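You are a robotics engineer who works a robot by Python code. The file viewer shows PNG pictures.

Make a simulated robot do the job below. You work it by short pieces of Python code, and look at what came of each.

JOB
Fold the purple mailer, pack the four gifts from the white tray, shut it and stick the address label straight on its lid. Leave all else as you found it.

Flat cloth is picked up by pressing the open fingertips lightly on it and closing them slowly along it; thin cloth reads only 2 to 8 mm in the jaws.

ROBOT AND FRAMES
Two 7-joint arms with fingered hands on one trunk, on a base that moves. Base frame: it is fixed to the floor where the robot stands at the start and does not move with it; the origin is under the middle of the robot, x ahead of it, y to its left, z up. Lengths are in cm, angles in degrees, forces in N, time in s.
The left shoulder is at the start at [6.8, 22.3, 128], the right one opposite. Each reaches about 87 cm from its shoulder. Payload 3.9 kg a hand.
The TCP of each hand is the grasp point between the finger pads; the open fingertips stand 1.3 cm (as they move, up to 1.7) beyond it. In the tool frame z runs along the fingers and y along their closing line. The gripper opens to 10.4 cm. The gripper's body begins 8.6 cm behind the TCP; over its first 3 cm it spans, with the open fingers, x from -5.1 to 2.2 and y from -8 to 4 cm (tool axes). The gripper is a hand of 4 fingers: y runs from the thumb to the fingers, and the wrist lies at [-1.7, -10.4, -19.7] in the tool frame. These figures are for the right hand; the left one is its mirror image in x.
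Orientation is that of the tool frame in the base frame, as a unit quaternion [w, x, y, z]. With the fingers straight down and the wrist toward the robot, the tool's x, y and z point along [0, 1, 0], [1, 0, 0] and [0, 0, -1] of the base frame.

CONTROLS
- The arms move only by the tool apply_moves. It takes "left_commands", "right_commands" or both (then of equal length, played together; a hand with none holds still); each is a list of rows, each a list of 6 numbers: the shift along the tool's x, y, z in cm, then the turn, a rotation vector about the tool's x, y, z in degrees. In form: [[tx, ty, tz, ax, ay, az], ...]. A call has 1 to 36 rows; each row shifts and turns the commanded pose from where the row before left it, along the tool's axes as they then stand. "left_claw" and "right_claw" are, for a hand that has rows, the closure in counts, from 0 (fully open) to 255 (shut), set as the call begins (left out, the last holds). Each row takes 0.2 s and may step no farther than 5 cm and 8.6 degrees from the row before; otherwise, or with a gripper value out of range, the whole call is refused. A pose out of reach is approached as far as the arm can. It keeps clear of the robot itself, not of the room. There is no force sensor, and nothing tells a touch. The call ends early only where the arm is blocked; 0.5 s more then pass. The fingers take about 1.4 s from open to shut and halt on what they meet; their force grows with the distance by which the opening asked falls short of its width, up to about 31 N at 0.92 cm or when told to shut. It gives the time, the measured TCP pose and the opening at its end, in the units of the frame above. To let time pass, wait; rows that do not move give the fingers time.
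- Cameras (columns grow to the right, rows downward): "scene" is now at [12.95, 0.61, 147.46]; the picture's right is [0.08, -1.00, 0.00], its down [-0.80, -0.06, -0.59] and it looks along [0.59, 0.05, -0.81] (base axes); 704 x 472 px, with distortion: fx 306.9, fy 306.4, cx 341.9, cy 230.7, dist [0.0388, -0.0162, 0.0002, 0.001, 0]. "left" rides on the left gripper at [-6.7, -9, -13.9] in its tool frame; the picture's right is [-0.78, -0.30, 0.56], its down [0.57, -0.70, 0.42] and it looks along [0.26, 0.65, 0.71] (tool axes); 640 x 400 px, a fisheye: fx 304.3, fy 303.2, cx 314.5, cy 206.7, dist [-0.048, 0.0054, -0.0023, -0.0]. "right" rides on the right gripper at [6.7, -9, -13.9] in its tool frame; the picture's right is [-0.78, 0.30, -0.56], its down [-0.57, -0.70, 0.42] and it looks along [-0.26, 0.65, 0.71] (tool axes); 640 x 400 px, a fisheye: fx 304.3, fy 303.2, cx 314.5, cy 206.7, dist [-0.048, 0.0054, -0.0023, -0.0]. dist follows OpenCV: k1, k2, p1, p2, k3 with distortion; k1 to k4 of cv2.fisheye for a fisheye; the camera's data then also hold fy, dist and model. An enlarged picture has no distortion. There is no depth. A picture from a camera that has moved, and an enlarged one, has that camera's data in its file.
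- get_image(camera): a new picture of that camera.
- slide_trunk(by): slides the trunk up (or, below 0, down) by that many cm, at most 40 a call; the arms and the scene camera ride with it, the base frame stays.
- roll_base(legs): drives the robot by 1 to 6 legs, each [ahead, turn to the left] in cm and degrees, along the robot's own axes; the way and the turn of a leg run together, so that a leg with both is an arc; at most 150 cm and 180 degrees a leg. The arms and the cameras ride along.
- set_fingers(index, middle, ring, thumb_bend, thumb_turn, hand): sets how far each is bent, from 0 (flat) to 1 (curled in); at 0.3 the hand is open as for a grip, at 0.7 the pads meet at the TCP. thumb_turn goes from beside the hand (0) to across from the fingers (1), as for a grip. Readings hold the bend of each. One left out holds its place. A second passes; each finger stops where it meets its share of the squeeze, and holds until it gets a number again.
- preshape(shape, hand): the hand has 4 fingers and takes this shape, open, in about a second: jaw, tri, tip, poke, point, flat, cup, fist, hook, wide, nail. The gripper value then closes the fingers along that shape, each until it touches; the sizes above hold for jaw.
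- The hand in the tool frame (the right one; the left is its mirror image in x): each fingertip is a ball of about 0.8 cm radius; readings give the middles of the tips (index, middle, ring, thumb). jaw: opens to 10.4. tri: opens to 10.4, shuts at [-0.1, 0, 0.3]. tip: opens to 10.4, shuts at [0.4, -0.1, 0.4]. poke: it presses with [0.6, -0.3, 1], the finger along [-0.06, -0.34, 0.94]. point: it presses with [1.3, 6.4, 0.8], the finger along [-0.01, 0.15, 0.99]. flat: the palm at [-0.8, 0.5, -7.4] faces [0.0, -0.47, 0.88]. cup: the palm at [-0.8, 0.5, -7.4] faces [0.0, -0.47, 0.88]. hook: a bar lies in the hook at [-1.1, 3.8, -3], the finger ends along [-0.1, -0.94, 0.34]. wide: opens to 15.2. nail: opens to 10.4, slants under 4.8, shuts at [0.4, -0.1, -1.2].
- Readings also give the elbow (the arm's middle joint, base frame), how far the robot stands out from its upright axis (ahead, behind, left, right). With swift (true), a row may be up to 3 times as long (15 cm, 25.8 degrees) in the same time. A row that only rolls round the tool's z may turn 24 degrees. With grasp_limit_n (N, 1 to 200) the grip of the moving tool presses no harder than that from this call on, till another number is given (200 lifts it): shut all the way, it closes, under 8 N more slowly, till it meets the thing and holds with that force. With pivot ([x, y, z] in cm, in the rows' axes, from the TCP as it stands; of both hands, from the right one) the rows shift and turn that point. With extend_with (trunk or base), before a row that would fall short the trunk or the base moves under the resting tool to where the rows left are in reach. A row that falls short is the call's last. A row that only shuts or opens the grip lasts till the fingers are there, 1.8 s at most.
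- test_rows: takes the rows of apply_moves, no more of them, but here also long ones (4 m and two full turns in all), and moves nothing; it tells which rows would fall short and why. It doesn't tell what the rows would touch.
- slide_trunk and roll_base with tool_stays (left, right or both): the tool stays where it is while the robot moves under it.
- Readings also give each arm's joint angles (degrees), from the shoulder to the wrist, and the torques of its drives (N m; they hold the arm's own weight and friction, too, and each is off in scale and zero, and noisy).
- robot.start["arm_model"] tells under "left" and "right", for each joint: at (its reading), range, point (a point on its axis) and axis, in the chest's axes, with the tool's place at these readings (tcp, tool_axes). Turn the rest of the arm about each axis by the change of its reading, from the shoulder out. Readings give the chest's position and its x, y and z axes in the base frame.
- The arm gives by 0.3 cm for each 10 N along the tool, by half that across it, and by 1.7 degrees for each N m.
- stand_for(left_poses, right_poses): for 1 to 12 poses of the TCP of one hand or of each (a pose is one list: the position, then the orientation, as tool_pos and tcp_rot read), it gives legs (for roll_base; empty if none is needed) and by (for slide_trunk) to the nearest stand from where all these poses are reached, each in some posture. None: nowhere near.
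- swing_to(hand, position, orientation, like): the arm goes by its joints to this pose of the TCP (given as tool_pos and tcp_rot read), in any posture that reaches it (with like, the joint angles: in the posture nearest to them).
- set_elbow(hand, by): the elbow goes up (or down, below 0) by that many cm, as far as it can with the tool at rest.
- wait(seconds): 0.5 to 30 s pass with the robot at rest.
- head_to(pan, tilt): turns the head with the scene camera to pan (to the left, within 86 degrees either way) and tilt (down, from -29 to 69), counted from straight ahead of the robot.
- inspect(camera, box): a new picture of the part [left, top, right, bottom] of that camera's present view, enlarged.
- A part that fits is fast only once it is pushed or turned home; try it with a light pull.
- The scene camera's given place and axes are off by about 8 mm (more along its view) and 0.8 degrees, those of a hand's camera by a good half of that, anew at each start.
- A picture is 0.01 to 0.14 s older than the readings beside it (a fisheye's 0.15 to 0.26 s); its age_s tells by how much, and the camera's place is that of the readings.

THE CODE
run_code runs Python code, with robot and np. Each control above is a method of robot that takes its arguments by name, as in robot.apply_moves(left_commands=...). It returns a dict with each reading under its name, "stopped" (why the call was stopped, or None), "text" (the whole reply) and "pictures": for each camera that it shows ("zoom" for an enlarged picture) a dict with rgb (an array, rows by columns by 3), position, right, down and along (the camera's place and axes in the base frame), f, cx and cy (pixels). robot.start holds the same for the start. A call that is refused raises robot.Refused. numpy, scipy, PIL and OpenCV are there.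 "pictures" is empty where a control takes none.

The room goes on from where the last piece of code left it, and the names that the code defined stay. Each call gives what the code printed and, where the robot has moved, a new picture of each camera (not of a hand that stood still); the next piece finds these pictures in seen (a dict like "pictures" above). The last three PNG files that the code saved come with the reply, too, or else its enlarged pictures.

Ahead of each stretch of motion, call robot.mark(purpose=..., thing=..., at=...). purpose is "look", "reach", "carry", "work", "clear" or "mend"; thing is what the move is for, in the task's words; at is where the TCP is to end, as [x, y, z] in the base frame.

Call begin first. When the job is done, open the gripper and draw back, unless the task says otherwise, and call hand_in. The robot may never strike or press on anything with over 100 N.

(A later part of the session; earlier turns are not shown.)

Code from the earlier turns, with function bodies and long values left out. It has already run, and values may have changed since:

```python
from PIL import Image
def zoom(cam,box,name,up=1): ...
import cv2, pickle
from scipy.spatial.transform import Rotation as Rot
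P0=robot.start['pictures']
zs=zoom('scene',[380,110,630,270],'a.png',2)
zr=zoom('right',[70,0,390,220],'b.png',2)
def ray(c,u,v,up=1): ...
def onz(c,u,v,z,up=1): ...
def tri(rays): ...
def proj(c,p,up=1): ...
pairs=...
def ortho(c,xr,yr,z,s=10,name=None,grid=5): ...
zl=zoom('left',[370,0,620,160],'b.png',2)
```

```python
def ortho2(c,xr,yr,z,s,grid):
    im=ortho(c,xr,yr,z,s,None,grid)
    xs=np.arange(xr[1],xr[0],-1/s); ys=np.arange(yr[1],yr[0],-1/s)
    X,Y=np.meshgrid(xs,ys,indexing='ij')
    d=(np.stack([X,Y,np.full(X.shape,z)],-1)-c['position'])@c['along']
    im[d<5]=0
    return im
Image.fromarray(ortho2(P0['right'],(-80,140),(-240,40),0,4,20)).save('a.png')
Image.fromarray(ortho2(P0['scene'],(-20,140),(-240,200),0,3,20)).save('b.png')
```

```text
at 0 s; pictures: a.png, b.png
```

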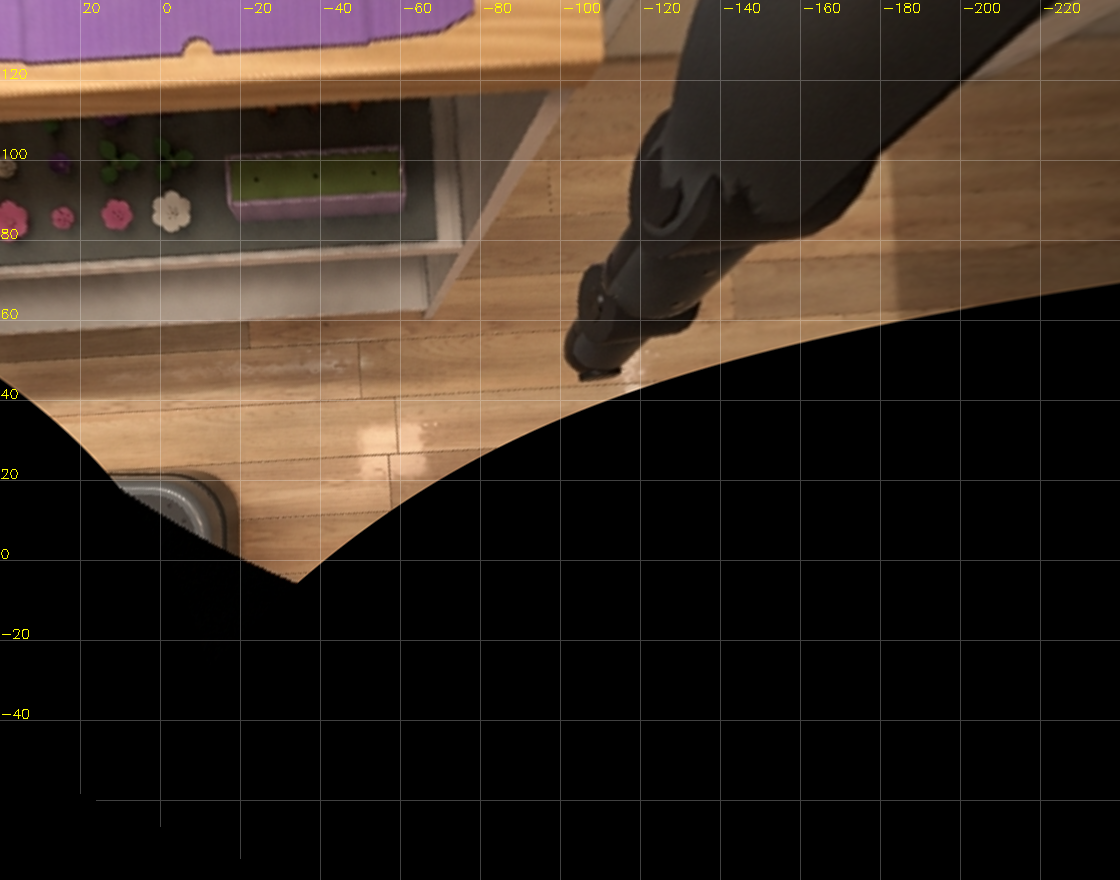

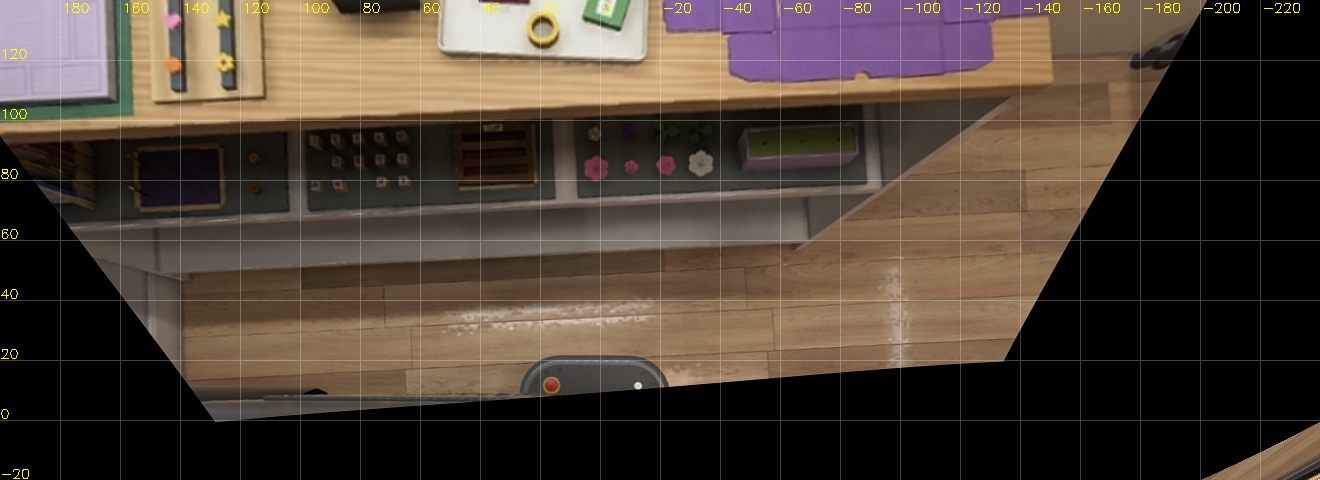

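```python
from scipy.spatial.transform import Slerp
def q2R(q): return Rot.from_quat([q[1],q[2],q[3],q[0]]).as_matrix()
def R2q(R):
    x,y,z,w=Rot.from_matrix(R).as_quat(); return [float(w),float(x),float(y),float(z)]
def rv(axis,deg):
    a=np.array(axis,float); return Rot.from_rotvec(a/np.linalg.norm(a)*np.radians(deg)).as_matrix()
Rz=lambda d: rv([0,0,1],d); Ry=lambda d: rv([0,1,0],d); Rx=lambda d: rv([1,0,0],d)
DOWN=np.array([[0,1,0],[1,0,0],[0,0,-1]],float)
S=dict(robot.start); LOG=[]
CMD={h:(np.array(S[h+'_tool_pos'],float),q2R(S[h+'_tcp_rot'])) for h in ('left','right')}
def meas(h): return np.array(S[h+'_tool_pos'],float),q2R(S[h+'_tcp_rot'])
def tips(h):
    p,R=meas(h); return p+np.array(S[h+'_fingertips'])@R.T
def upd(r):
    global S
    S.update({k:v for k,v in r.items() if k not in('pictures',)})
    LOG.append({k:v for k,v in r.items() if k!='pictures'})
    if r.get('stopped'): print('STOPPED:',r['stopped'])
    return r
def sync(hs=('left','right')):
    for h in hs: CMD[h]=meas(h)
def show(hs=('left','right')):
    for h in hs:
        p,R=meas(h); e=p-CMD[h][0]; a=np.degrees(Rot.from_matrix(R@CMD[h][1].T).as_rotvec())
        print(h,'tcp',p,'err',e,a,'w',S[h+'_gripper_width'],S[h+'_shape'],'bend',S[h+'_bend'],'\n   q',S[h+'_joint angles'],'elbow',S[h+'_elbow'],'\n   tau',S[h+'_joint torques'],'\n   tips',S[h+'_fingertips'])
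def interp(a,b,t):
    return a[0]+(b[0]-a[0])*t, a[1]@Rot.from_rotvec(Rot.from_matrix(a[1].T@b[1]).as_rotvec()*t).as_matrix()
def ang(a,b): return np.degrees(Rot.from_matrix(a.T@b).magnitude())
def plan(L=None,R=None,step=4.0,astep=8.0,start=None):
    W={h:w for h,w in (('left',L),('right',R)) if w is not None}
    n=max(len(w) for w in W.values())
    cur={h:(start or CMD)[h] for h in W}; out={h:[] for h in W}
    for i in range(n):
        st=step[i] if isinstance(step,(list,tuple)) else step
        tg={h:(W[h][i] if i<len(W[h]) and W[h][i] is not None else cur[h]) for h in W}
        tg={h:(np.array(t[0],float),t[1]) for h,t in tg.items()}
        k=max(1,*[int(np.ceil(max(np.linalg.norm(tg[h][0]-cur[h][0])/st,ang(cur[h][1],tg[h][1])/astep)-1e-6)) for h in W])
        for h in W:
            out[h]+=[interp(cur[h],tg[h],(j+1)/k) for j in range(k)]; cur[h]=tg[h]
    return out
def torows(poses,st):
    rows=[];c=st
    for p in poses:
        rows.append([float(x) for x in np.r_[c[1].T@(p[0]-c[0]),np.degrees(Rot.from_matrix(c[1].T@p[1]).as_rotvec())]]);c=p
    return rows
def test(out):
    n=len(next(iter(out.values())))
    k=max(1,int(np.ceil(n/36)))
    kw={}
    for h,ps in out.items():
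        q=ps[k-1::k]
        if n%k: q=q+[ps[-1]]
        kw[h+'_commands']=torows(q,CMD[h])
    return robot.test_rows(**kw)['text']
def play(out,lc=None,rc=None,**kw):
    n=len(next(iter(out.values())))
    for i in range(0,n,36):
        a=dict(kw)
        for h,ps in out.items(): a[h+'_commands']=torows(ps[i:i+36],CMD[h])
        if i==0:
            if lc is not None: a['left_claw']=int(lc)
            if rc is not None: a['right_claw']=int(rc)
        r=upd(robot.apply_moves(**a))
        for h,ps in out.items(): CMD[h]=ps[i:i+36][-1]
        if r.get('stopped'):
            print(r['text'][:600]); return r
    return r
def go(L=None,R=None,step=4.0,astep=8.0,lc=None,rc=None,**kw):
    return play(plan(L,R,step,astep),lc,rc,**kw)
def mark(p,t,at): robot.mark(purpose=p,thing=t,at=[round(float(x),1) for x in at])
VIEWS=[dict(robot.start['pictures'])]
out=plan(L=[([42,22,106],Rz(-20)@DOWN)],R=[([38,-22,104],Rz(10)@DOWN)])
print(test(out))
mark('reach','purple mailer',[42,22,106])
r=play(out); show(); print(r['text']); print(r['pictures'].keys())
```

```text
left hand would fall short: row 9 (row 9: the arm would meet the robot's body; short by 3.6 cm and 2.0 degrees; another posture of the arm reaches the last pose; with extend_with the robot looks for a place from which the rows are in reach)
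right hand would fall short: row 6, 7, 8, 9 (row 6: the arm would meet the robot's body; short by 0.9 cm and 0.0 degrees; another posture of the arm reaches the last pose; with extend_with the robot looks for a place from which the rows are in reach)
left fingertips at the last pose, as now bent (base frame): [[47.1, 18.7, 105.7], [48.0, 20.8, 105.6], [48.8, 23.1, 106.0], [36.3, 23.9, 105.9]]
right fingertips at the last pose, as now bent (base frame): [[43.6, -19.7, 103.6], [44.1, -22.0, 103.5], [44.4, -24.4, 103.9], [32.1, -23.0, 103.8]]
left tcp [ 42.84  32.6  106.79] err [ 0.84 10.6   0.79] [ 0.04 -0.25  6.76] w 10.38 jaw bend [0.3, 0.3, 0.3, 0.3, 0.98] 
   q [-10.6, 40.2, 15.7, 143.8, 47.9, -90.9, 11.1] elbow [4.31, 41.9, 106.34] 
   tau [4.38, 6.41, 5.38, 5.3, -0.58, 0.71, -0.04] 
   tips [[-1.19, 5.88, 0.32], [1.15, 5.99, 0.4], [3.58, 6.01, 0.02], [0.04, -5.94, 0.1]]
right tcp [ 39.27 -34.88 103.15] err [  1.27 -12.88  -0.85] [-0.16 -0.01 -3.68] w 10.35 jaw bend [0.3, 0.3, 0.3, 0.3, 0.98] 
   q [4.6, -10.6, 25.5, 143.9, 8.3, -111.3, -28.0] elbow [12.06, -17.98, 99.72] 
   tau [6.74, 2.76, -1.37, 6.8, -0.14, 0.45, -0.02] 
   tips [[1.13, 5.95, 0.32], [-1.12, 5.99, 0.37], [-3.54, 5.98, 0.0], [0.05, -6.0, 0.13]]
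clock: 2.6
left_tool_pos: [42.84, 32.6, 106.79]
left_tcp_rot: [0.001, 0.784, 0.621, 0.002]
left_gripper_width: 10.38
left_shape: jaw
left_bend: [0.3, 0.3, 0.3, 0.3, 0.98]
left_fingertips: [[-1.19, 5.88, 0.32], [1.15, 5.99, 0.4], [3.58, 6.01, 0.02], [0.04, -5.94, 0.1]]
left_joint angles: [-10.6, 40.2, 15.7, 143.8, 47.9, -90.9, 11.1]
left_joint torques: [4.38, 6.41, 5.38, 5.3, -0.58, 0.71, -0.04]
left_elbow: [4.31, 41.9, 106.34]
right_tool_pos: [39.27, -34.88, 103.15]
right_tcp_rot: [0.001, 0.667, 0.745, -0.001]
right_gripper_width: 10.35
right_shape: jaw
right_bend: [0.3, 0.3, 0.3, 0.3, 0.98]
right_fingertips: [[1.13, 5.95, 0.32], [-1.12, 5.99, 0.37], [-3.54, 5.98, 0.0], [0.05, -6.0, 0.13]]
right_joint angles: [4.6, -10.6, 25.5, 143.9, 8.3, -111.3, -28.0]
right_joint torques: [6.74, 2.76, -1.37, 6.8, -0.14, 0.45, -0.02]
right_elbow: [12.06, -17.98, 99.72]
right hand out of reach, approached as far as the arm can: row 6 (row 6: the arm would meet the robot's body; short by 1.1 cm and 0.0 degrees)
left joints allow a turn about the tool's z of: [210.0, -80.0]
right joints allow a turn about the tool's z of: [0.0, -220.0]
trunk travel left (down, up): [-73.2, 20.7]
robot x, y, heading: [0.09, 0.07, 0.2]
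stands out: [50.9, 23.5, 49.4, 42.2]
chest position: [-0.0, -0.12, 127.92]
chest axes: [[1.0, 0.0, 0.0], [0.0, 1.0, 0.0], [0.0, 0.0, 1.0]]
head pan, tilt: [4.4, 53.7]
dict_keys([])
at 3 s; pictures: scene, right, left
```

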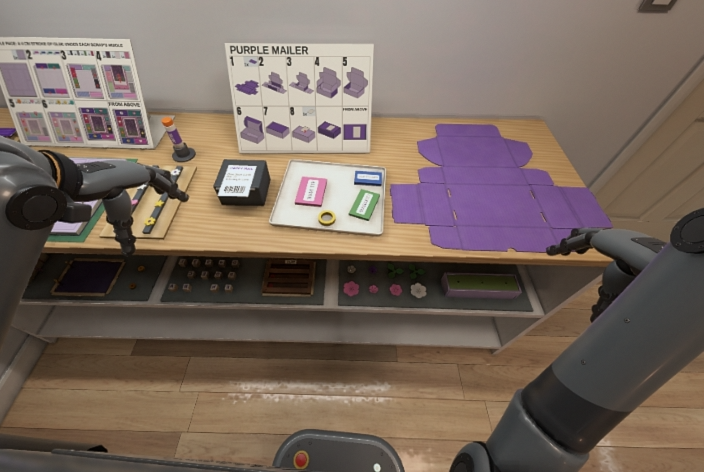

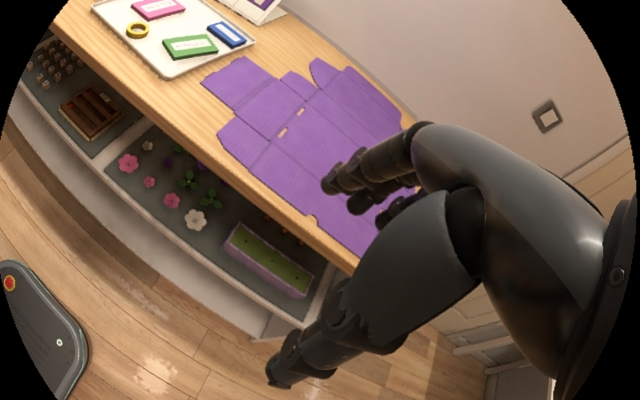

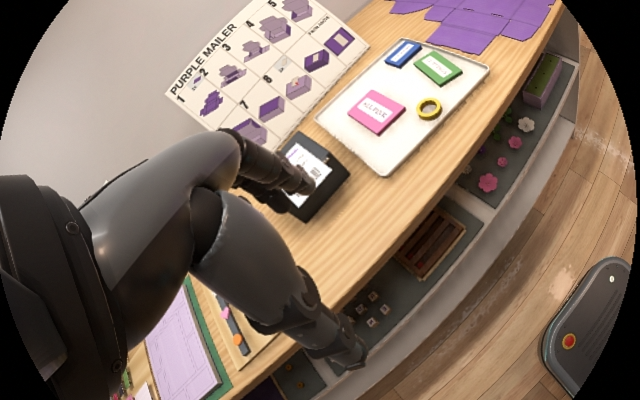

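```python
VIEWS.append(dict(seen))
sync()
AM=robot.start['arm_model']
def fk(h,q,chest=None):
    m=AM[h]; R=np.eye(3); t=np.zeros(3); pts=[]; axs=[]
    for i in range(7):
        a=np.array(m['axis'][i]); p=np.array(m['point'][i])
        pts.append(R@p+t); axs.append(R@a)
        Ri=rv(a,q[i]-m['at'][i]); t=t+R@(p-Ri@p); R=R@Ri
    tcp=R@np.array(m['tcp'])+t; Rt=R@np.array(m['tool_axes']).T
    cp,cR=chest if chest is not None else (np.array(S['chest position']),np.array(S['chest axes']).T)
    return cR@tcp+cp, cR@Rt, np.array(pts)@cR.T+cp, np.array(axs)@cR.T
for h in ('left','right'):
    p,R,pts,_=fk(h,S[h+'_joint angles']); print(p-meas(h)[0],ang(R,meas(h)[1]),pts[3])
def ik(h,pose,q0,chest=None,it=60,pref=0.0):
    lim=np.array(AM[h]['range']); q=np.array(q0,float)
    mid=np.array([15,45,20,90,50,-60,0.])
    for k in range(it):
        p,R,pts,axs=fk(h,q,chest)
        e=np.r_[pose[0]-p,15*Rot.from_matrix(pose[1]@R.T).as_rotvec()]
        J=np.vstack([np.cross(axs,p-pts).T,15*axs.T])
        Ji=J.T@np.linalg.inv(J@J.T+1.0*np.eye(6))
        dq=np.degrees(Ji@e)
        mg=np.minimum(q-lim[:,0],lim[:,1]-q); g=np.where(mg<25,(25-mg)*np.sign(lim.mean(1)-q),0)*0.3+pref*(mid-q)
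        if k<it-10: dq+=(np.eye(7)-Ji@J)@g
        q=np.clip(q+dq*min(1,15/max(1e-9,abs(dq).max())),lim[:,0],lim[:,1])
    p,R,pts,_=fk(h,q,chest)
    return q,np.linalg.norm(p-pose[0])+ang(R,pose[1])/5,np.minimum(q-lim[:,0],lim[:,1]-q).min(),pts
q0=robot.start['right_joint angles']
for D in (50,56,62):
  for dz in (0,8,15):
    ch=(np.array([0,0,127.9+dz]),np.eye(3)); res=[]
    for (X,Y,Z,yaw,pitch) in [(-13,0,1,0,0),(-5,0,10,0,0),(-8,-8,20,0,0),(0,-3,1,30,0),(18,-20,1,90,0),(23,-16,1,90,0),(10,-10,20,90,0),(-8,-18,4,0,0),(10,-18,4,60,0),(0,-12,3,90,0),(0,-12,16,90,0),(0,-12,3,-90,0)]:
        q,e,mg,pts=ik('right',(np.array([D+X,Y,82.5+Z]),Rz(yaw)@Ry(pitch)@DOWN),q0,ch,pref=0.03)
        res.append('%4.0f'%(mg if e<0.3 else -e-1))
    print(D,dz,' '.join(res))
```

```text
[ 0.06 -0.1   0.02] 0.11437179484922178 [  4.59  41.48 106.31]
[-0.07 -0.12  0.09] 0.18905074227776292 [ 11.94 -18.28  99.56]
50 0   31   27    8   35   -3   -7   22   17   44   34   25    1
50 8   28   28   14   29   -6  -11   26   31   45   41   30   10
50 15   26   26   23   24  -10  -15   32   25   39   41   36   18
56 0   28   28   13   33   -8  -12   22   26   45   33   24    4
56 8   26   26   22   27  -11  -16   27   31   39   39   29   15
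56 15   24   24   31   23  -15  -20   34   25   -3   34   34   15
62 0   26   26   17   30  -13  -18   -2   37   28   33   23   11
62 8   24   25   29   25  -15  -21   -3   31   -4   34   28   15
62 15   23   23   32   21  -21  -24   -5   25   -8   -4   34   -4
at 3 s; pictures: none, as the robot has not moved
```

```python
from scipy.optimize import fsolve, least_squares
x0,y0,h0=S['robot x, y, heading']; hd=2.8
tg=np.array([72.9,-37.2])-45.5*np.array([np.cos(np.radians(hd)),np.sin(np.radians(hd))])
def endp(v,Rr=14):
    a,d=v; t=hd-a; ch=2*Rr*np.sin(np.radians(t/2)); m=np.radians(a+t/2)
    return np.array([x0+d*np.cos(np.radians(a))+ch*np.cos(m),y0+d*np.sin(np.radians(a))+ch*np.sin(m)])
a,d=fsolve(lambda v:endp(v)-tg,[-65,30]); legs=[[0,a-h0],[d,0],[14*np.radians(hd-a),hd-a]]
print(tg,legs)
mark('reach','purple mailer',[69,-5,107])
r=upd(robot.roll_base(legs=[[float(x) for x in l] for l in legs])); sync(); print(r['text'])
```

```text
[ 27.45 -39.42] [[0, np.float64(-66.20305118430987)], [np.float64(34.1551375363943), 0], [np.float64(16.811756900181475), np.float64(68.80305118430987)]]
clock: 10.9
left_tool_pos: [68.53, -5.05, 106.85]
left_tcp_rot: [0.0, 0.767, 0.641, 0.002]
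left_gripper_width: 10.38
left_shape: jaw
left_bend: [0.3, 0.3, 0.3, 0.3, 0.98]
left_fingertips: [[-1.19, 5.88, 0.32], [1.15, 5.99, 0.4], [3.58, 6.01, 0.02], [0.04, -5.94, 0.1]]
left_joint angles: [-10.6, 40.2, 15.6, 143.7, 48.0, -90.9, 11.1]
left_joint torques: [4.77, 7.41, 5.15, 5.43, -0.66, 0.7, -0.05]
left_elbow: [29.6, 1.91, 106.17]
right_tool_pos: [68.32, -72.6, 103.29]
right_tcp_rot: [0.001, 0.648, 0.761, -0.001]
right_gripper_width: 10.35
right_shape: jaw
right_bend: [0.3, 0.3, 0.3, 0.3, 0.98]
right_fingertips: [[1.13, 5.95, 0.32], [-1.12, 5.99, 0.37], [-3.54, 5.98, 0.0], [0.05, -6.0, 0.13]]
right_joint angles: [5.2, -11.2, 25.9, 143.7, 7.8, -111.5, -28.7]
right_joint torques: [6.53, 1.73, -1.09, 7.25, -0.06, 0.55, -0.07]
right_elbow: [40.5, -57.34, 99.35]
trunk travel left (down, up): [-73.2, 20.8]
robot x, y, heading: [27.53, -39.71, 3.0]
stands out: [50.9, 23.9, 49.3, 42.3]
chest position: [27.48, -39.93, 128.02]
chest axes: [[0.9986, 0.0521, 0.0002], [-0.0521, 0.9986, 0.0003], [-0.0002, -0.0003, 1.0]]
head pan, tilt: [4.4, 53.7]
at 11 s; pictures: scene, right, left
```

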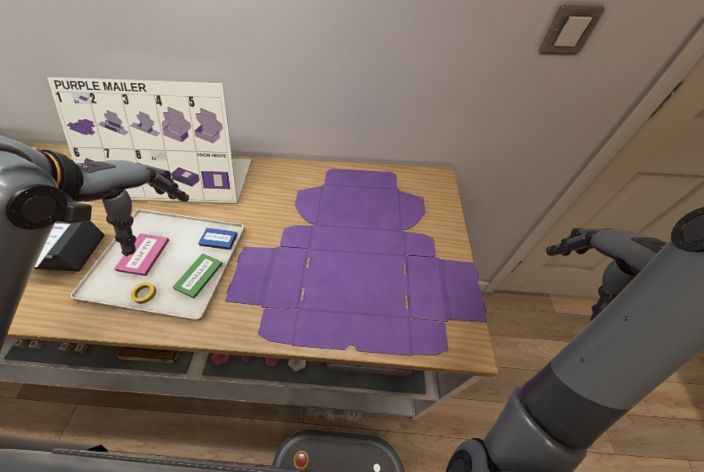

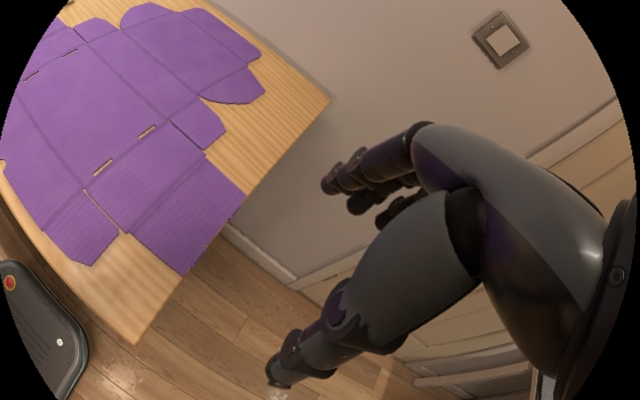

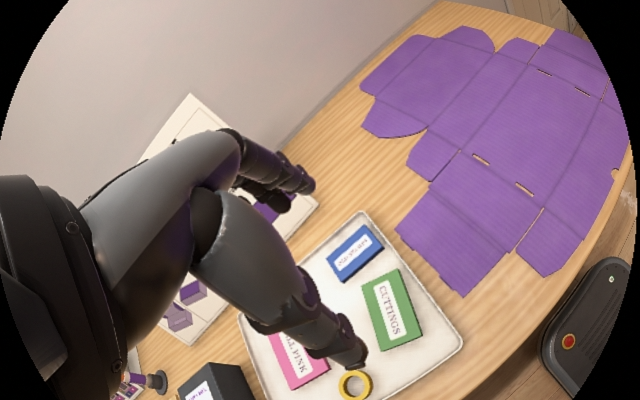

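```python
VIEWS.append(dict(seen))
Z2={}
Z2['s']=zoom('scene',[215,160,500,365],'a.png',2)
Z2['s1']=zoom('scene',[220,235,365,360],'t.png'); Z2['s2']=zoom('scene',[350,240,495,362],'t.png'); Z2['s3']=zoom('scene',[275,162,440,262],'t.png')
Z2['r']=zoom('right',[20,20,260,280],'t.png'); Z2['l']=zoom('left',[360,30,610,300],'t.png')
ortho(Z2['s'],(52,115),(-70,-4),82.5,20,'a.png',grid=0)
Image.fromarray(np.hstack([ortho(Z2['r'],(52,115),(-70,-4),82.5,10),ortho(Z2['l'],(52,115),(-70,-4),82.5,10)])).save('b.png')
import os; os.remove('t.png')
```

```text
at 11 s; pictures: a.png, b.png
```

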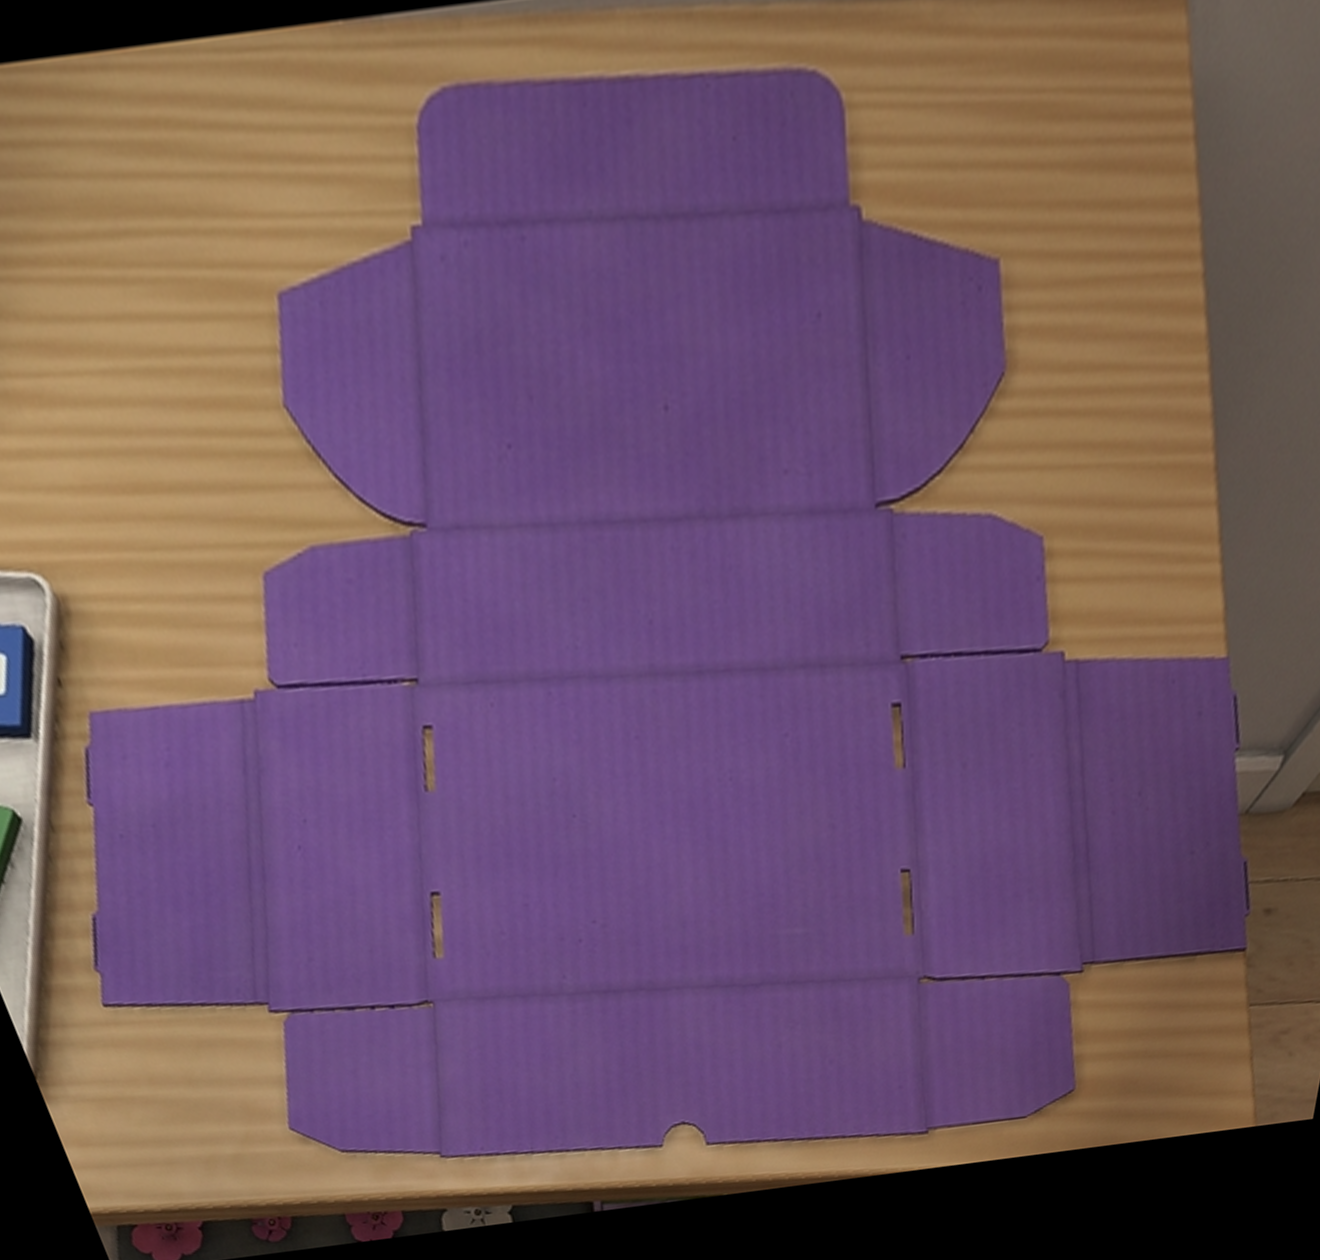

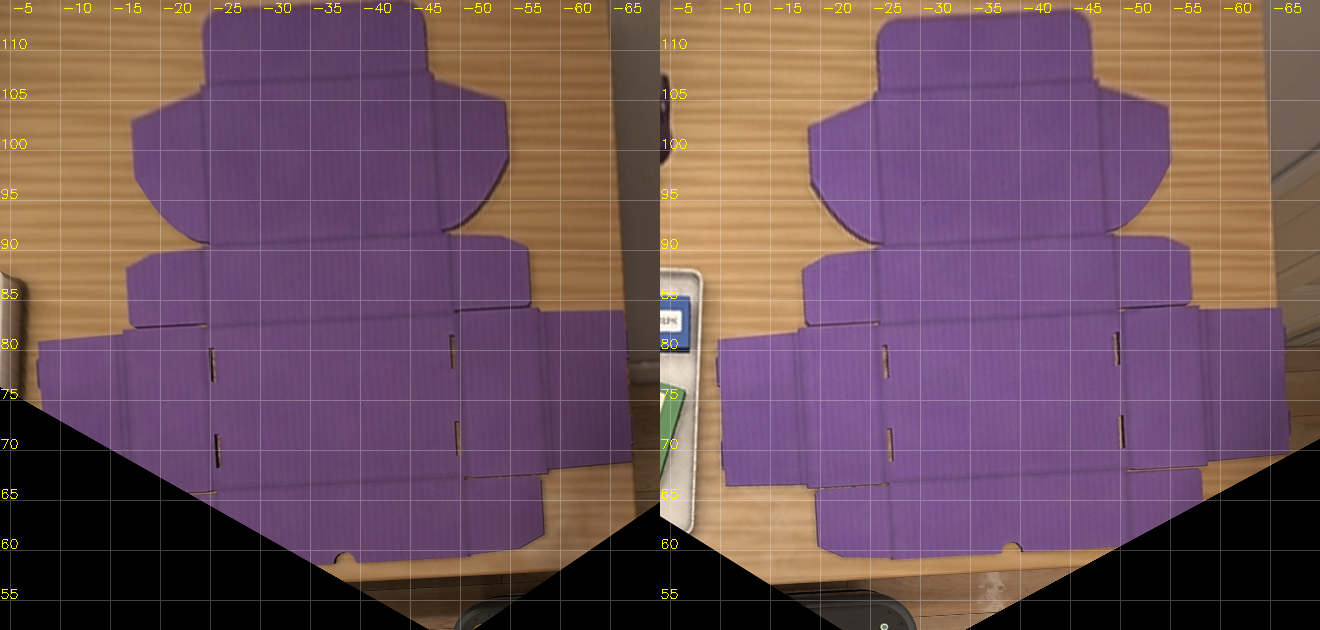

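```python
px=lambda c,r: np.array([115-r/20,-4-c/20])
fc=np.array([px(412,685),px(905,661),px(428,1001),px(920,977)]); c0=fc.mean(0); th=np.radians(2.8)
tb=lambda c,r: np.array([[np.cos(th),np.sin(th)],[-np.sin(th),np.cos(th)]])@(px(c,r)-c0)
print(c0)
for n,l in dict(floor=[(412,685),(905,661),(428,1001),(920,977)],front=[(442,1156),(927,1132),(663,1145),(706,1143),(684,1122)],
 fearL=[(440,1153),(343,1151),(289,1128),(285,1017),(290,1012),(432,1003)],fearR=[(927,1129),(1026,1117),(1074,1089),(1069,981),(1064,975),(920,981)],
 outer=[(255,690),(270,1011),(1062,652),(1082,971)],strip=[(243,700),(256,1003),(1076,660),(1094,962)],inner=[(90,713),(103,1004),(1228,658),(1246,949)],tabs=[(86,748),(88,804),(93,914),(96,970)],
 bear=[(410,682),(275,686),(269,680),(264,574),(311,547),(410,534),(902,656),(1047,645),(1043,536),(993,515)],back=[(410,532),(892,510)],lid=[(427,528),(412,226),(860,206),(876,508)],
 flap=[(425,524),(400,521),(370,506),(330,468),(284,406),(279,294),(412,240),(999,259),(1004,372)],tuck=[(422,224),(417,115),(445,86),(815,68),(843,100),(849,206)],slot=[(423,726),(436,792),(431,892),(444,958)]).items():
    print(n,[tuple(np.round(tb(*p),2).tolist()) for p in l])
```

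```text
[ 73.45 -37.31]
floor [(7.91, 12.34), (7.91, -12.34), (-7.91, 12.31), (-7.91, -12.32)]
front [(-15.68, 11.99), (-15.67, -12.29), (-15.67, 0.93), (-15.68, -1.22), (-14.58, -0.18)]
fearL [(-15.53, 12.09), (-15.19, 16.92), (-13.91, 19.57), (-8.36, 19.49), (-8.12, 19.23), (-8.02, 12.12)]
fearR [(-15.52, -12.29), (-15.16, -17.27), (-13.88, -19.73), (-8.47, -19.75), (-8.16, -19.51), (-8.11, -12.31)]
outer [(8.05, 20.19), (-8.02, 20.23), (7.97, -20.2), (-8.01, -20.42)]
strip [(7.58, 20.82), (-7.59, 20.91), (7.54, -20.88), (-7.59, -21.04)]
inner [(7.3, 28.49), (-7.26, 28.55), (7.27, -28.48), (-7.31, -28.66)]
tabs [(5.56, 28.78), (2.76, 28.81), (-2.74, 28.83), (-5.55, 28.82)]
bear [(8.07, 12.43), (8.2, 19.18), (8.51, 19.47), (13.82, 19.46), (15.05, 17.05), (15.46, 12.07), (8.16, -12.2), (8.36, -19.47), (13.81, -19.54), (14.98, -17.09)]
back [(15.56, 12.07), (15.48, -12.06)]
lid [(15.72, 11.21), (30.83, 11.22), (30.74, -11.2), (15.62, -11.26)]
flap [(15.92, 11.3), (16.13, 12.54), (16.95, 14.0), (18.95, 15.91), (22.16, 18.05), (27.76, 18.03), (30.14, 11.25), (27.75, -18.01), (22.1, -17.99)]
tuck [(30.91, 10.72), (36.37, 10.7), (37.75, 9.23), (37.74, -9.29), (36.07, -10.61), (30.77, -10.65)]
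slot [(5.84, 11.89), (2.51, 11.4), (-2.47, 11.9), (-5.8, 11.41)]
at 11 s; pictures: none, as the robot has not moved
```

```python
half=[(-15.66,1.1),(-15.66,12.14),(-15.5,12.2),(-15.15,17.1),(-13.9,19.62),(-8.45,19.62),None,(-7.98,20.3),(-7.6,20.35),(-7.58,20.9),(-7.29,28.55),(-5.6,28.55),None,(-2.6,28.55),(2.6,28.55),None,(5.6,28.55),(7.29,28.55),(7.57,20.9),None,(8.5,19.5),(13.82,19.5),(15.02,17.07),(15.42,12.6),None,(16.95,14.0),(18.95,15.91),(22.13,18.02),(27.75,18.02),(30.14,11.25),None,(31,10.67),(36.2,10.67),None,(37.75,9.2),(37.75,0)]
TP=[];TN=[]
for a,b in zip(half[:-1],half[1:]):
    if a is None or b is None: continue
    a=np.array(a);b=np.array(b);Ln=np.linalg.norm(b-a)
    if Ln<1: continue
    n=np.array([-(b-a)[1],(b-a)[0]])/Ln
    for t in np.linspace(0.6,Ln-0.6,max(1,int(Ln/1.0))):
        p=a+(b-a)*t/Ln
        for sg in(1,-1): TP.append(p*[1,sg]);TN.append(n*[1,sg])
TP=np.array(TP);TN=np.array(TN)
CAL={k:np.zeros(6) for k in('scene','left','right')}
def cal(c,name,v=None):
    v=CAL[name] if v is None else v
    A=np.stack([c['right'],c['down'],c['along']],1); U,_,Vt=np.linalg.svd(A); A=U@Vt
    B=A@Rot.from_rotvec(np.radians(v[3:])).as_matrix()
    d=dict(c); d['position']=np.array(c['position'])+A@v[:3]; d['right'],d['down'],d['along']=B.T
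    return d
def purp(rgb):
    f=rgb.astype(np.float32); return (f[...,2]-f[...,1])/(f.sum(2)/3+12)
from scipy.ndimage import map_coordinates
views=[('scene',zs,0),('right',zr,0),('left',zl,0),('right',VIEWS[0]['right'],0),('right',VIEWS[1]['right'],0),('left',VIEWS[1]['left'],0),
       ('scene',Z2['s'],1),('right',Z2['r'],1),('left',Z2['l'],1),('left',VIEWS[2]['left'],1),('right',VIEWS[2]['right'],1)]
def world(x,P,st):
    bx,by,bt,z,s=x[18:23]
    if st==0: bx+=x[23];by+=x[24];bt+=x[25]
    R=Rz(bt)[:2,:2]; return np.c_[(P*s)@R.T+[bx,by],np.full(len(P),z)]
idx={'scene':0,'left':6,'right':12}
def findedges(x,rng):
    obs=[]
    for name,c,st in views:
        cc=cal(c,name,x[idx[name]:idx[name]+6]); g=cv2.GaussianBlur(purp(c['rgb']),(0,0),0.7); H,W=g.shape
        lum=c['rgb'].astype(np.float32).mean(2)
        ts=np.linspace(-rng,rng,61); o=[]
        for i in range(len(TP)):
            Pw=world(x,TP[i]+ts[:,None]*TN[i],st)
            if ((Pw-cc['position'])@cc['along']).min()<3: continue
            uv=proj(cc,Pw)
            if uv.min()<2 or uv[:,0].max()>W-3 or uv[:,1].max()>H-3: continue
            v=map_coordinates(g,uv[:,::-1].T,order=1)
            a,b=v[:6].mean(),v[-6:].mean()
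            if a<0.25 or b>-0.2: continue
            m=(a+b)/2; k=np.where((v[:-1]>m)&(v[1:]<=m))[0]
            if len(k)!=1: continue
            k=k[0]; f=(v[k]-m)/(v[k]-v[k+1]); o.append((i,*(uv[k]+f*(uv[k+1]-uv[k]))))
        obs.append(np.array(o).reshape(-1,3))
    return obs
def rays_(c,uv):
    m=c.get('model'); uv=np.asarray(uv,float)
    if m:
        K=np.array([[c['f'],0,c['cx']],[0,c['fy'],c['cy']],[0,0,1]])
        xy=(cv2.undistortPoints if m=='radial' else cv2.fisheye.undistortPoints)(np.ascontiguousarray(uv[None]),K,np.array(c['dist'],float)).reshape(-1,2)
    else: xy=(uv-[c['cx'],c['cy']])/c['f']
    return xy[:,:1]*c['right']+xy[:,1:]*c['down']+c['along']
def res(x,obs,split=False):
    out=[]
    for vi,((name,c,st),o) in enumerate(zip(views,obs)):
        if len(o)==0: out.append(np.zeros(0)); continue
        cc=cal(c,name,x[idx[name]:idx[name]+6]); d=rays_(cc,o[:,1:]); ii=o[:,0].astype(int)
        Pw=world(x,TP[ii],st); N=np.c_[TN[ii]@Rz(x[20])[:2,:2].T,np.zeros(len(ii))]
        facing=(N*d).sum(1)<0
        zz=x[21]-0.15*facing
        hit=cc['position']+d*((zz-cc['position'][2])/d[:,2])[:,None]
        out.append((((hit-Pw)*N).sum(1)-x[26+vi])/0.12)
    if split: return out
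    pr=np.r_[x[0:3]/[.5,.5,.8],x[3:6]/.55,x[6:9]/.3,x[9:12]/.35,x[12:15]/.3,x[15:18]/.35,x[23:26]/[.2,.2,.2],x[26:]/0.05]
    return np.r_[np.concatenate(out),pr*2]
x=np.r_[np.zeros(18),74.5,-37.5,2.8,82.6,1,0,0,0,np.zeros(len(views))]
for rng in (3,2,1.2,0.8,0.6):
    obs=findedges(x,rng); sol=least_squares(res,x,args=(obs,),loss='soft_l1'); x=sol.x
    print(rng,[len(o) for o in obs],[round(float(np.std(r_))*0.12,2) for r_ in res(x,obs,True)])
print(x[:18].reshape(3,6),x[18:23],x[22],x[23:]); print(np.sqrt(np.diag(np.linalg.inv(sol.jac.T@sol.jac)))[:26]*2)
```

```text
3 [113, 112, 79, 101, 70, 61, 127, 105, 125, 117, 93] [0.3, 0.31, 0.21, 0.23, 0.22, 0.15, 0.24, 0.1, 0.17, 0.19, 0.1]
2 [156, 157, 85, 136, 105, 61, 152, 130, 143, 135, 116] [0.08, 0.08, 0.1, 0.05, 0.1, 0.09, 0.09, 0.11, 0.08, 0.09, 0.11]
1.2 [161, 156, 86, 123, 87, 56, 163, 131, 152, 139, 121] [0.07, 0.04, 0.11, 0.05, 0.11, 0.07, 0.08, 0.09, 0.08, 0.08, 0.08]
0.8 [161, 155, 80, 111, 67, 41, 164, 115, 156, 121, 101] [0.07, 0.04, 0.09, 0.04, 0.08, 0.04, 0.08, 0.06, 0.07, 0.06, 0.05]
0.6 [160, 127, 50, 77, 53, 30, 164, 101, 132, 108, 87] [0.06, 0.04, 0.08, 0.04, 0.05, 0.02, 0.08, 0.05, 0.06, 0.05, 0.04]
[[ 0.53 -0.06  0.78  0.49  0.2  -0.94]
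 [-0.07  0.55 -0.53 -0.22  0.62 -0.3 ]
 [ 0.05 -0.1   0.97 -0.04 -0.78 -0.51]] [ 74.4  -38.29   3.64  82.88   0.99] 0.9946432188075943 [ 0.05  0.46  0.21 -0.01 -0.04  0.02 -0.09 -0.01 -0.02  0.02  0.02 -0.   -0.01  0.01]
[0.34 0.27 0.84 0.08 0.14 0.12 0.24 0.3  0.93 0.11 0.12 0.11 0.28 0.24 0.93 0.11 0.11 0.11 0.68 0.3  0.15 0.82 0.   0.13 0.18 0.07]
at 11 s; pictures: none, as the robot has not moved
```

```python
for k in idx: CAL[k]=x[idx[k]:idx[k]+6].copy()
BOX=dict(x=74.4,y=-38.3,th=3.6,z=82.7)
def B(X,Y,Z): return Rz(BOX['th'])@np.array([X,Y,Z],float)+[BOX['x'],BOX['y'],BOX['z']]
def toB(p): return (np.array(p,float)-[BOX['x'],BOX['y'],BOX['z']])@Rz(BOX['th'])
def ORI(yaw=0,pitch=0,roll=0):
    # pitch>0: fingers point further along tool y (thumb lower); roll about the tool's y
    return Rz(BOX['th']+yaw)@Ry(-pitch)@Rx(roll)@DOWN
def at(pt,R,off): return (np.array(pt,float)-R@np.array(off,float),R)
POKE={'left':[-0.6,-0.3,1.0],'right':[0.6,-0.3,1.0]}
RL=ORI(-60); RR=ORI(0,5)
out=plan(L=[at(B(1.5,8,4),RL,POKE['left'])],R=[at(B(-13,-22,12),RR,[0,-2.8,0]),at(B(-16.8,-6,4),RR,[0,-2.8,0])])
print(test(out))
```

```text
right hand would fall short: row 1, 2, 3, 4, 5, 6, 7, 8, 9, 10, 11, 12, 13, 14 (row 1: the arm would meet the robot's body; short by 1.5 cm and 1.0 degrees; another posture of the arm reaches the last pose; with extend_with the robot looks for a place from which the rows are in reach)
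left fingertips at the last pose, as now bent (base frame): [[78.3, -35.8, 87.4], [80.3, -34.6, 87.3], [82.3, -33.2, 87.7], [72.7, -25.2, 87.6]]
right fingertips at the last pose, as now bent (base frame): [[66.7, -43.7, 87.1], [66.9, -45.9, 87.1], [67.0, -48.3, 87.5], [54.9, -45.6, 86.3]]
at 11 s; pictures: scene
```

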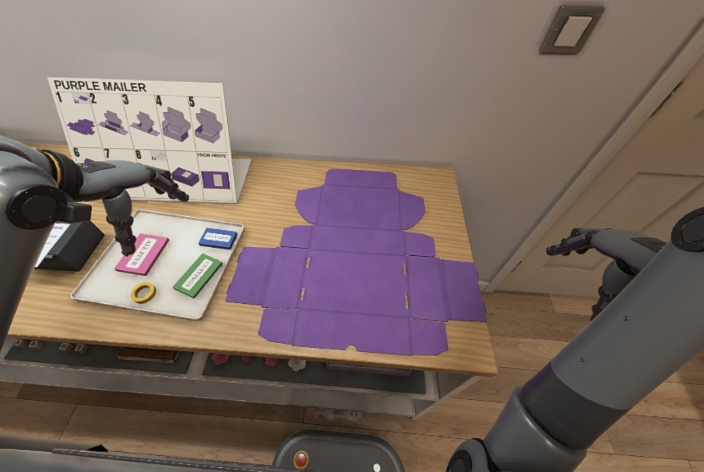

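```python
q0=robot.start['right_joint angles']
chest=(np.array(S['chest position']),np.array(S['chest axes']).T)
for dz in (0,5):
  for P in [at(B(-16.8,-7,9),RR,[0,-2.8,0]),at(B(-16.8,-7,0.5),RR,[0,-2.8,0]),at(B(-6,-7,6),RR,[0,-2.8,0]),at(B(29.5,-14.5,0.5),ORI(0,0),[0,2.8,0]),at(B(5,-14.5,20),ORI(0,0),[0,2.8,0])]:
    q,e,mg,pts=ik('right',P,q0,(chest[0]+[0,0,dz],chest[1]),pref=0.03); print(dz,q,round(e,2),round(mg),toB(pts[3]),toB(pts[5]))
```

```text
0 [-33.36  14.91 -50.94 136.57 -39.92 -69.03  38.99] 0.0 7 [-55.6  -24.89  20.64] [-26.13  -8.69  27.91]
0 [-37.85  11.52 -45.08 122.65 -42.07 -52.7   42.57] 0.0 21 [-57.31 -23.05  21.48] [-26.13  -8.69  19.41]
0 [-13.08  11.   -40.85 121.07 -25.4  -70.69  38.89] 0.0 23 [-44.93 -24.52  16.83] [-15.33  -8.69  24.91]
0 [ 42.03   6.89 -20.15  45.83   6.36 -48.11  26.65] 0.0 30 [-17.78 -20.88  25.74] [ 16.25 -16.18  20.15]
0 [ 10.74  25.45 -26.08 132.53   7.46 -97.87  38.03] 0.0 11 [-31.9  -32.08  19.64] [ -8.25 -16.19  39.65]
5 [-36.41  13.57 -47.58 128.76 -40.89 -59.26  41.3 ] 0.0 15 [-56.85 -24.1   26.28] [-26.13  -8.69  27.91]
5 [-39.62   6.34 -40.69 113.02 -44.67 -42.92  43.09] 0.0 26 [-57.61 -20.51  26.58] [-26.13  -8.69  19.41]
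5 [-16.5    8.12 -38.92 113.21 -28.31 -61.15  39.12] 0.0 31 [-46.57 -23.04  21.99] [-15.33  -8.69  24.91]
5 [ 47.75   4.05 -23.08  26.97   7.85 -35.25  28.61] 0.0 25 [-16.13 -18.69  32.72] [ 16.25 -16.19  20.15]
5 [  3.57  19.28 -26.29 127.89  -0.12 -89.89  32.55] 0.0 16 [-35.65 -29.33  22.81] [ -8.25 -16.19  39.65]
at 11 s; pictures: none, as the robot has not moved
```

```python
def swing(h,P,like=None):
    kw=dict(hand=h,position=[float(v) for v in P[0]],orientation=R2q(P[1]))
    if like is not None: kw['like']=[float(v) for v in like]
    r=upd(robot.swing_to(**kw)); CMD[h]=(np.array(P[0],float),P[1]); return r
def shape(h,s): return upd(robot.preshape(shape=s,hand=h))
P=at(B(-16.8,-7,8),RR,[0,-2.8,0])
q,e,mg,pts=ik('right',P,[-30,35,-20,130,-10,-70,45]); print(q,e,mg,toB(pts[3]))
mark('reach','purple mailer: front wall',P[0])
shape('right','nail'); shape('left','poke')
swing('right',P,q); show()
out=plan(L=[at(B(1.5,8,3),RL,POKE['left'])],R=[at(B(-16.8,-6,3),RR,[0,-2.8,0])])
t=test(out); print(t)
if 'short' not in t:
    play(out,rc=160); show()
```

```text
[-32.5   16.79 -50.81 135.28 -39.48 -68.13  41.54] 5.554244605254921e-14 8.718954874627087 [-55.26 -25.9   20.62]
left tcp [ 68.56  -5.01 106.83] err [ 0.03  0.04 -0.02] [-0.16  0.01 -0.  ] w 0.02 poke bend [0.74, 0.93, 0.95, 1.0, 0.85] 
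   q [-10.5, 40.3, 15.8, 143.7, 48.1, -91.1, 11.1] elbow [29.6, 1.7, 106.06] 
   tau [4.76, 7.27, 5.01, 5.31, -0.63, 0.71, -0.02] 
   tips [[-0.52, -1.05, -0.17], [1.09, -0.39, -4.48], [3.06, -0.67, -5.45], [-1.82, 0.04, -3.44]]
right tcp [ 60.8  -46.12  90.85] err [-0.06  0.05 -0.09] [-0.23 -0.28 -0.04] w 9.82 nail bend [0.32, 0.93, 0.95, 0.3, 0.98] 
   q [-33.3, 15.8, -50.6, 135.2, -40.1, -67.5, 40.6] elbow [20.59, -67.28, 103.01] 
   tau [0.6, -1.01, -0.9, 9.51, -1.2, 0.4, -0.06] 
   tips [[1.16, 5.85, 0.33], [-1.05, -0.27, -4.45], [-2.97, -0.72, -5.41], [0.05, -6.0, 0.13]]
every row is in reach
left fingertips at the last pose, as now bent (base frame): [[74.9, -29.6, 86.9], [76.7, -29.2, 91.2], [78.2, -27.9, 92.1], [74.6, -31.3, 90.1]]
right fingertips at the last pose, as now bent (base frame): [[66.5, -43.6, 86.2], [60.2, -46.3, 90.4], [59.8, -48.2, 91.3], [54.8, -45.6, 85.4]]
left tcp [ 75.9  -30.32  86.72] err [-0.16 -0.18  0.02] [-0.11 -0.03 -0.14] w 0.02 poke bend [0.74, 0.93, 0.95, 1.0, 0.85] 
   q [11.2, 30.1, -34.1, 111.9, 42.0, -65.8, -16.8] elbow [40.78, -4.21, 103.27] 
   tau [9.12, 1.86, 5.28, 8.18, -0.34, 0.69, -0.05] 
   tips [[-0.52, -1.05, -0.17], [1.09, -0.39, -4.48], [3.06, -0.67, -5.45], [-1.82, 0.04, -3.44]]
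right tcp [ 60.79 -45.14  85.92] err [-0.    0.03 -0.02] [-0.23 -0.28 -0.04] w 3.81 nail bend [0.67, 0.93, 0.95, 0.45, 1.0] 
   q [-33.5, 15.6, -49.3, 126.2, -41.9, -60.0, 46.1] elbow [20.34, -67.18, 103.21] 
   tau [-0.08, -1.24, -1.23, 9.71, -1.28, 0.42, -0.05] 
   tips [[1.01, 2.57, -1.21], [-1.05, -0.27, -4.45], [-2.97, -0.72, -5.41], [0.05, -2.76, -1.29]]
at 19 s; pictures: scene, right, left
```

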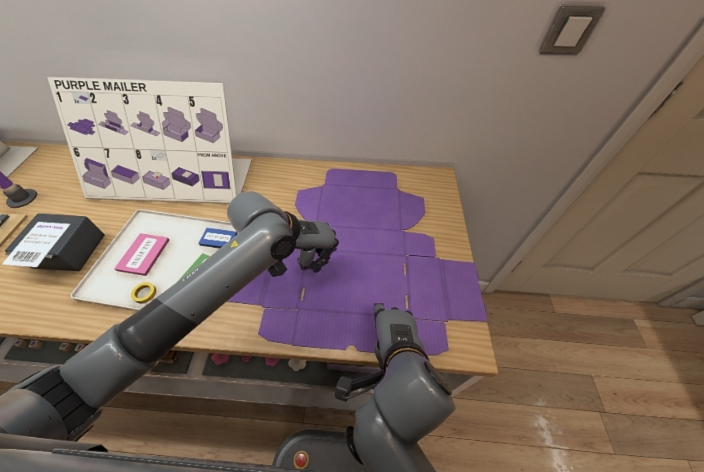

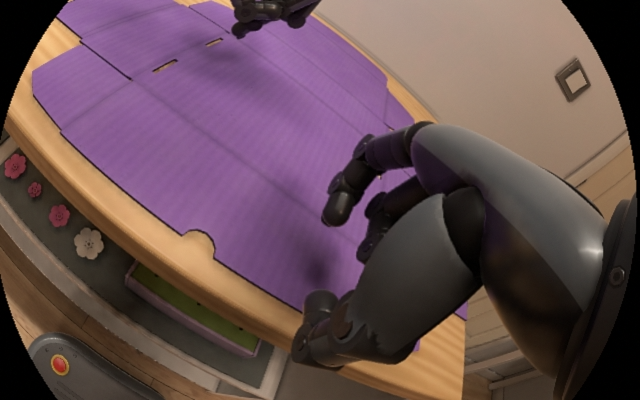

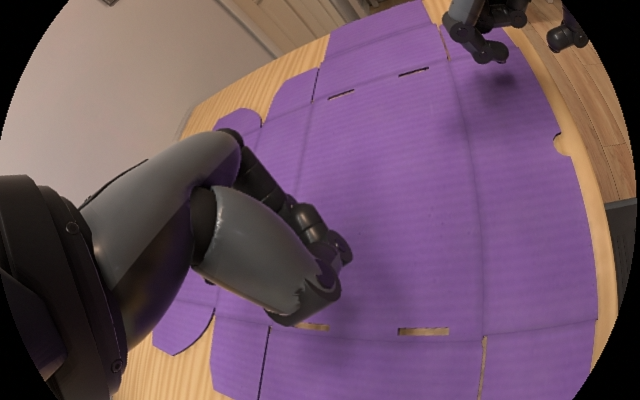

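```python
VIEWS.append(dict(seen))
def draw(c,name,pts=(),lines=(),up=2,file=None,rad=3):
    im=np.array(Image.fromarray(c['rgb']).resize((int(c['rgb'].shape[1]*up),int(c['rgb'].shape[0]*up)),Image.LANCZOS))
    cc=cal(c,name)
    for l in lines:
        l=np.array(l); l=np.concatenate([np.linspace(a,b,6) for a,b in zip(l[:-1],l[1:])])
        if ((l-cc['position'])@cc['along']).min()<1: continue
        cv2.polylines(im,[np.round(np.clip(proj(cc,l,up),-1e4,1e4)*8).astype(np.int32)],False,(255,255,0),1,cv2.LINE_AA,3)
    for p in pts:
        if (np.array(p)-cc['position'])@cc['along']<1: continue
        u=proj(cc,p,up)[0]; cv2.circle(im,(int(round(u[0])),int(round(u[1]))),rad,(255,0,0),-1)
    if file: Image.fromarray(im).save(file)
    return im
def insp(cam,box): return robot.inspect(camera=cam,box=[int(b) for b in box])['pictures']['zoom']
za=insp('right',[270,120,430,380]); zb=insp('left',[430,0,600,80]); zc=insp('left',[260,170,380,330])
draw(za,'right',tips('right'),up=1.7,file='a.png');draw(zb,'left',tips('right'),up=2,file='b.png');draw(zc,'left',tips('left'),up=1.5,file='c.png')
```

```text
at 19 s; pictures: a.png, b.png, c.png
```

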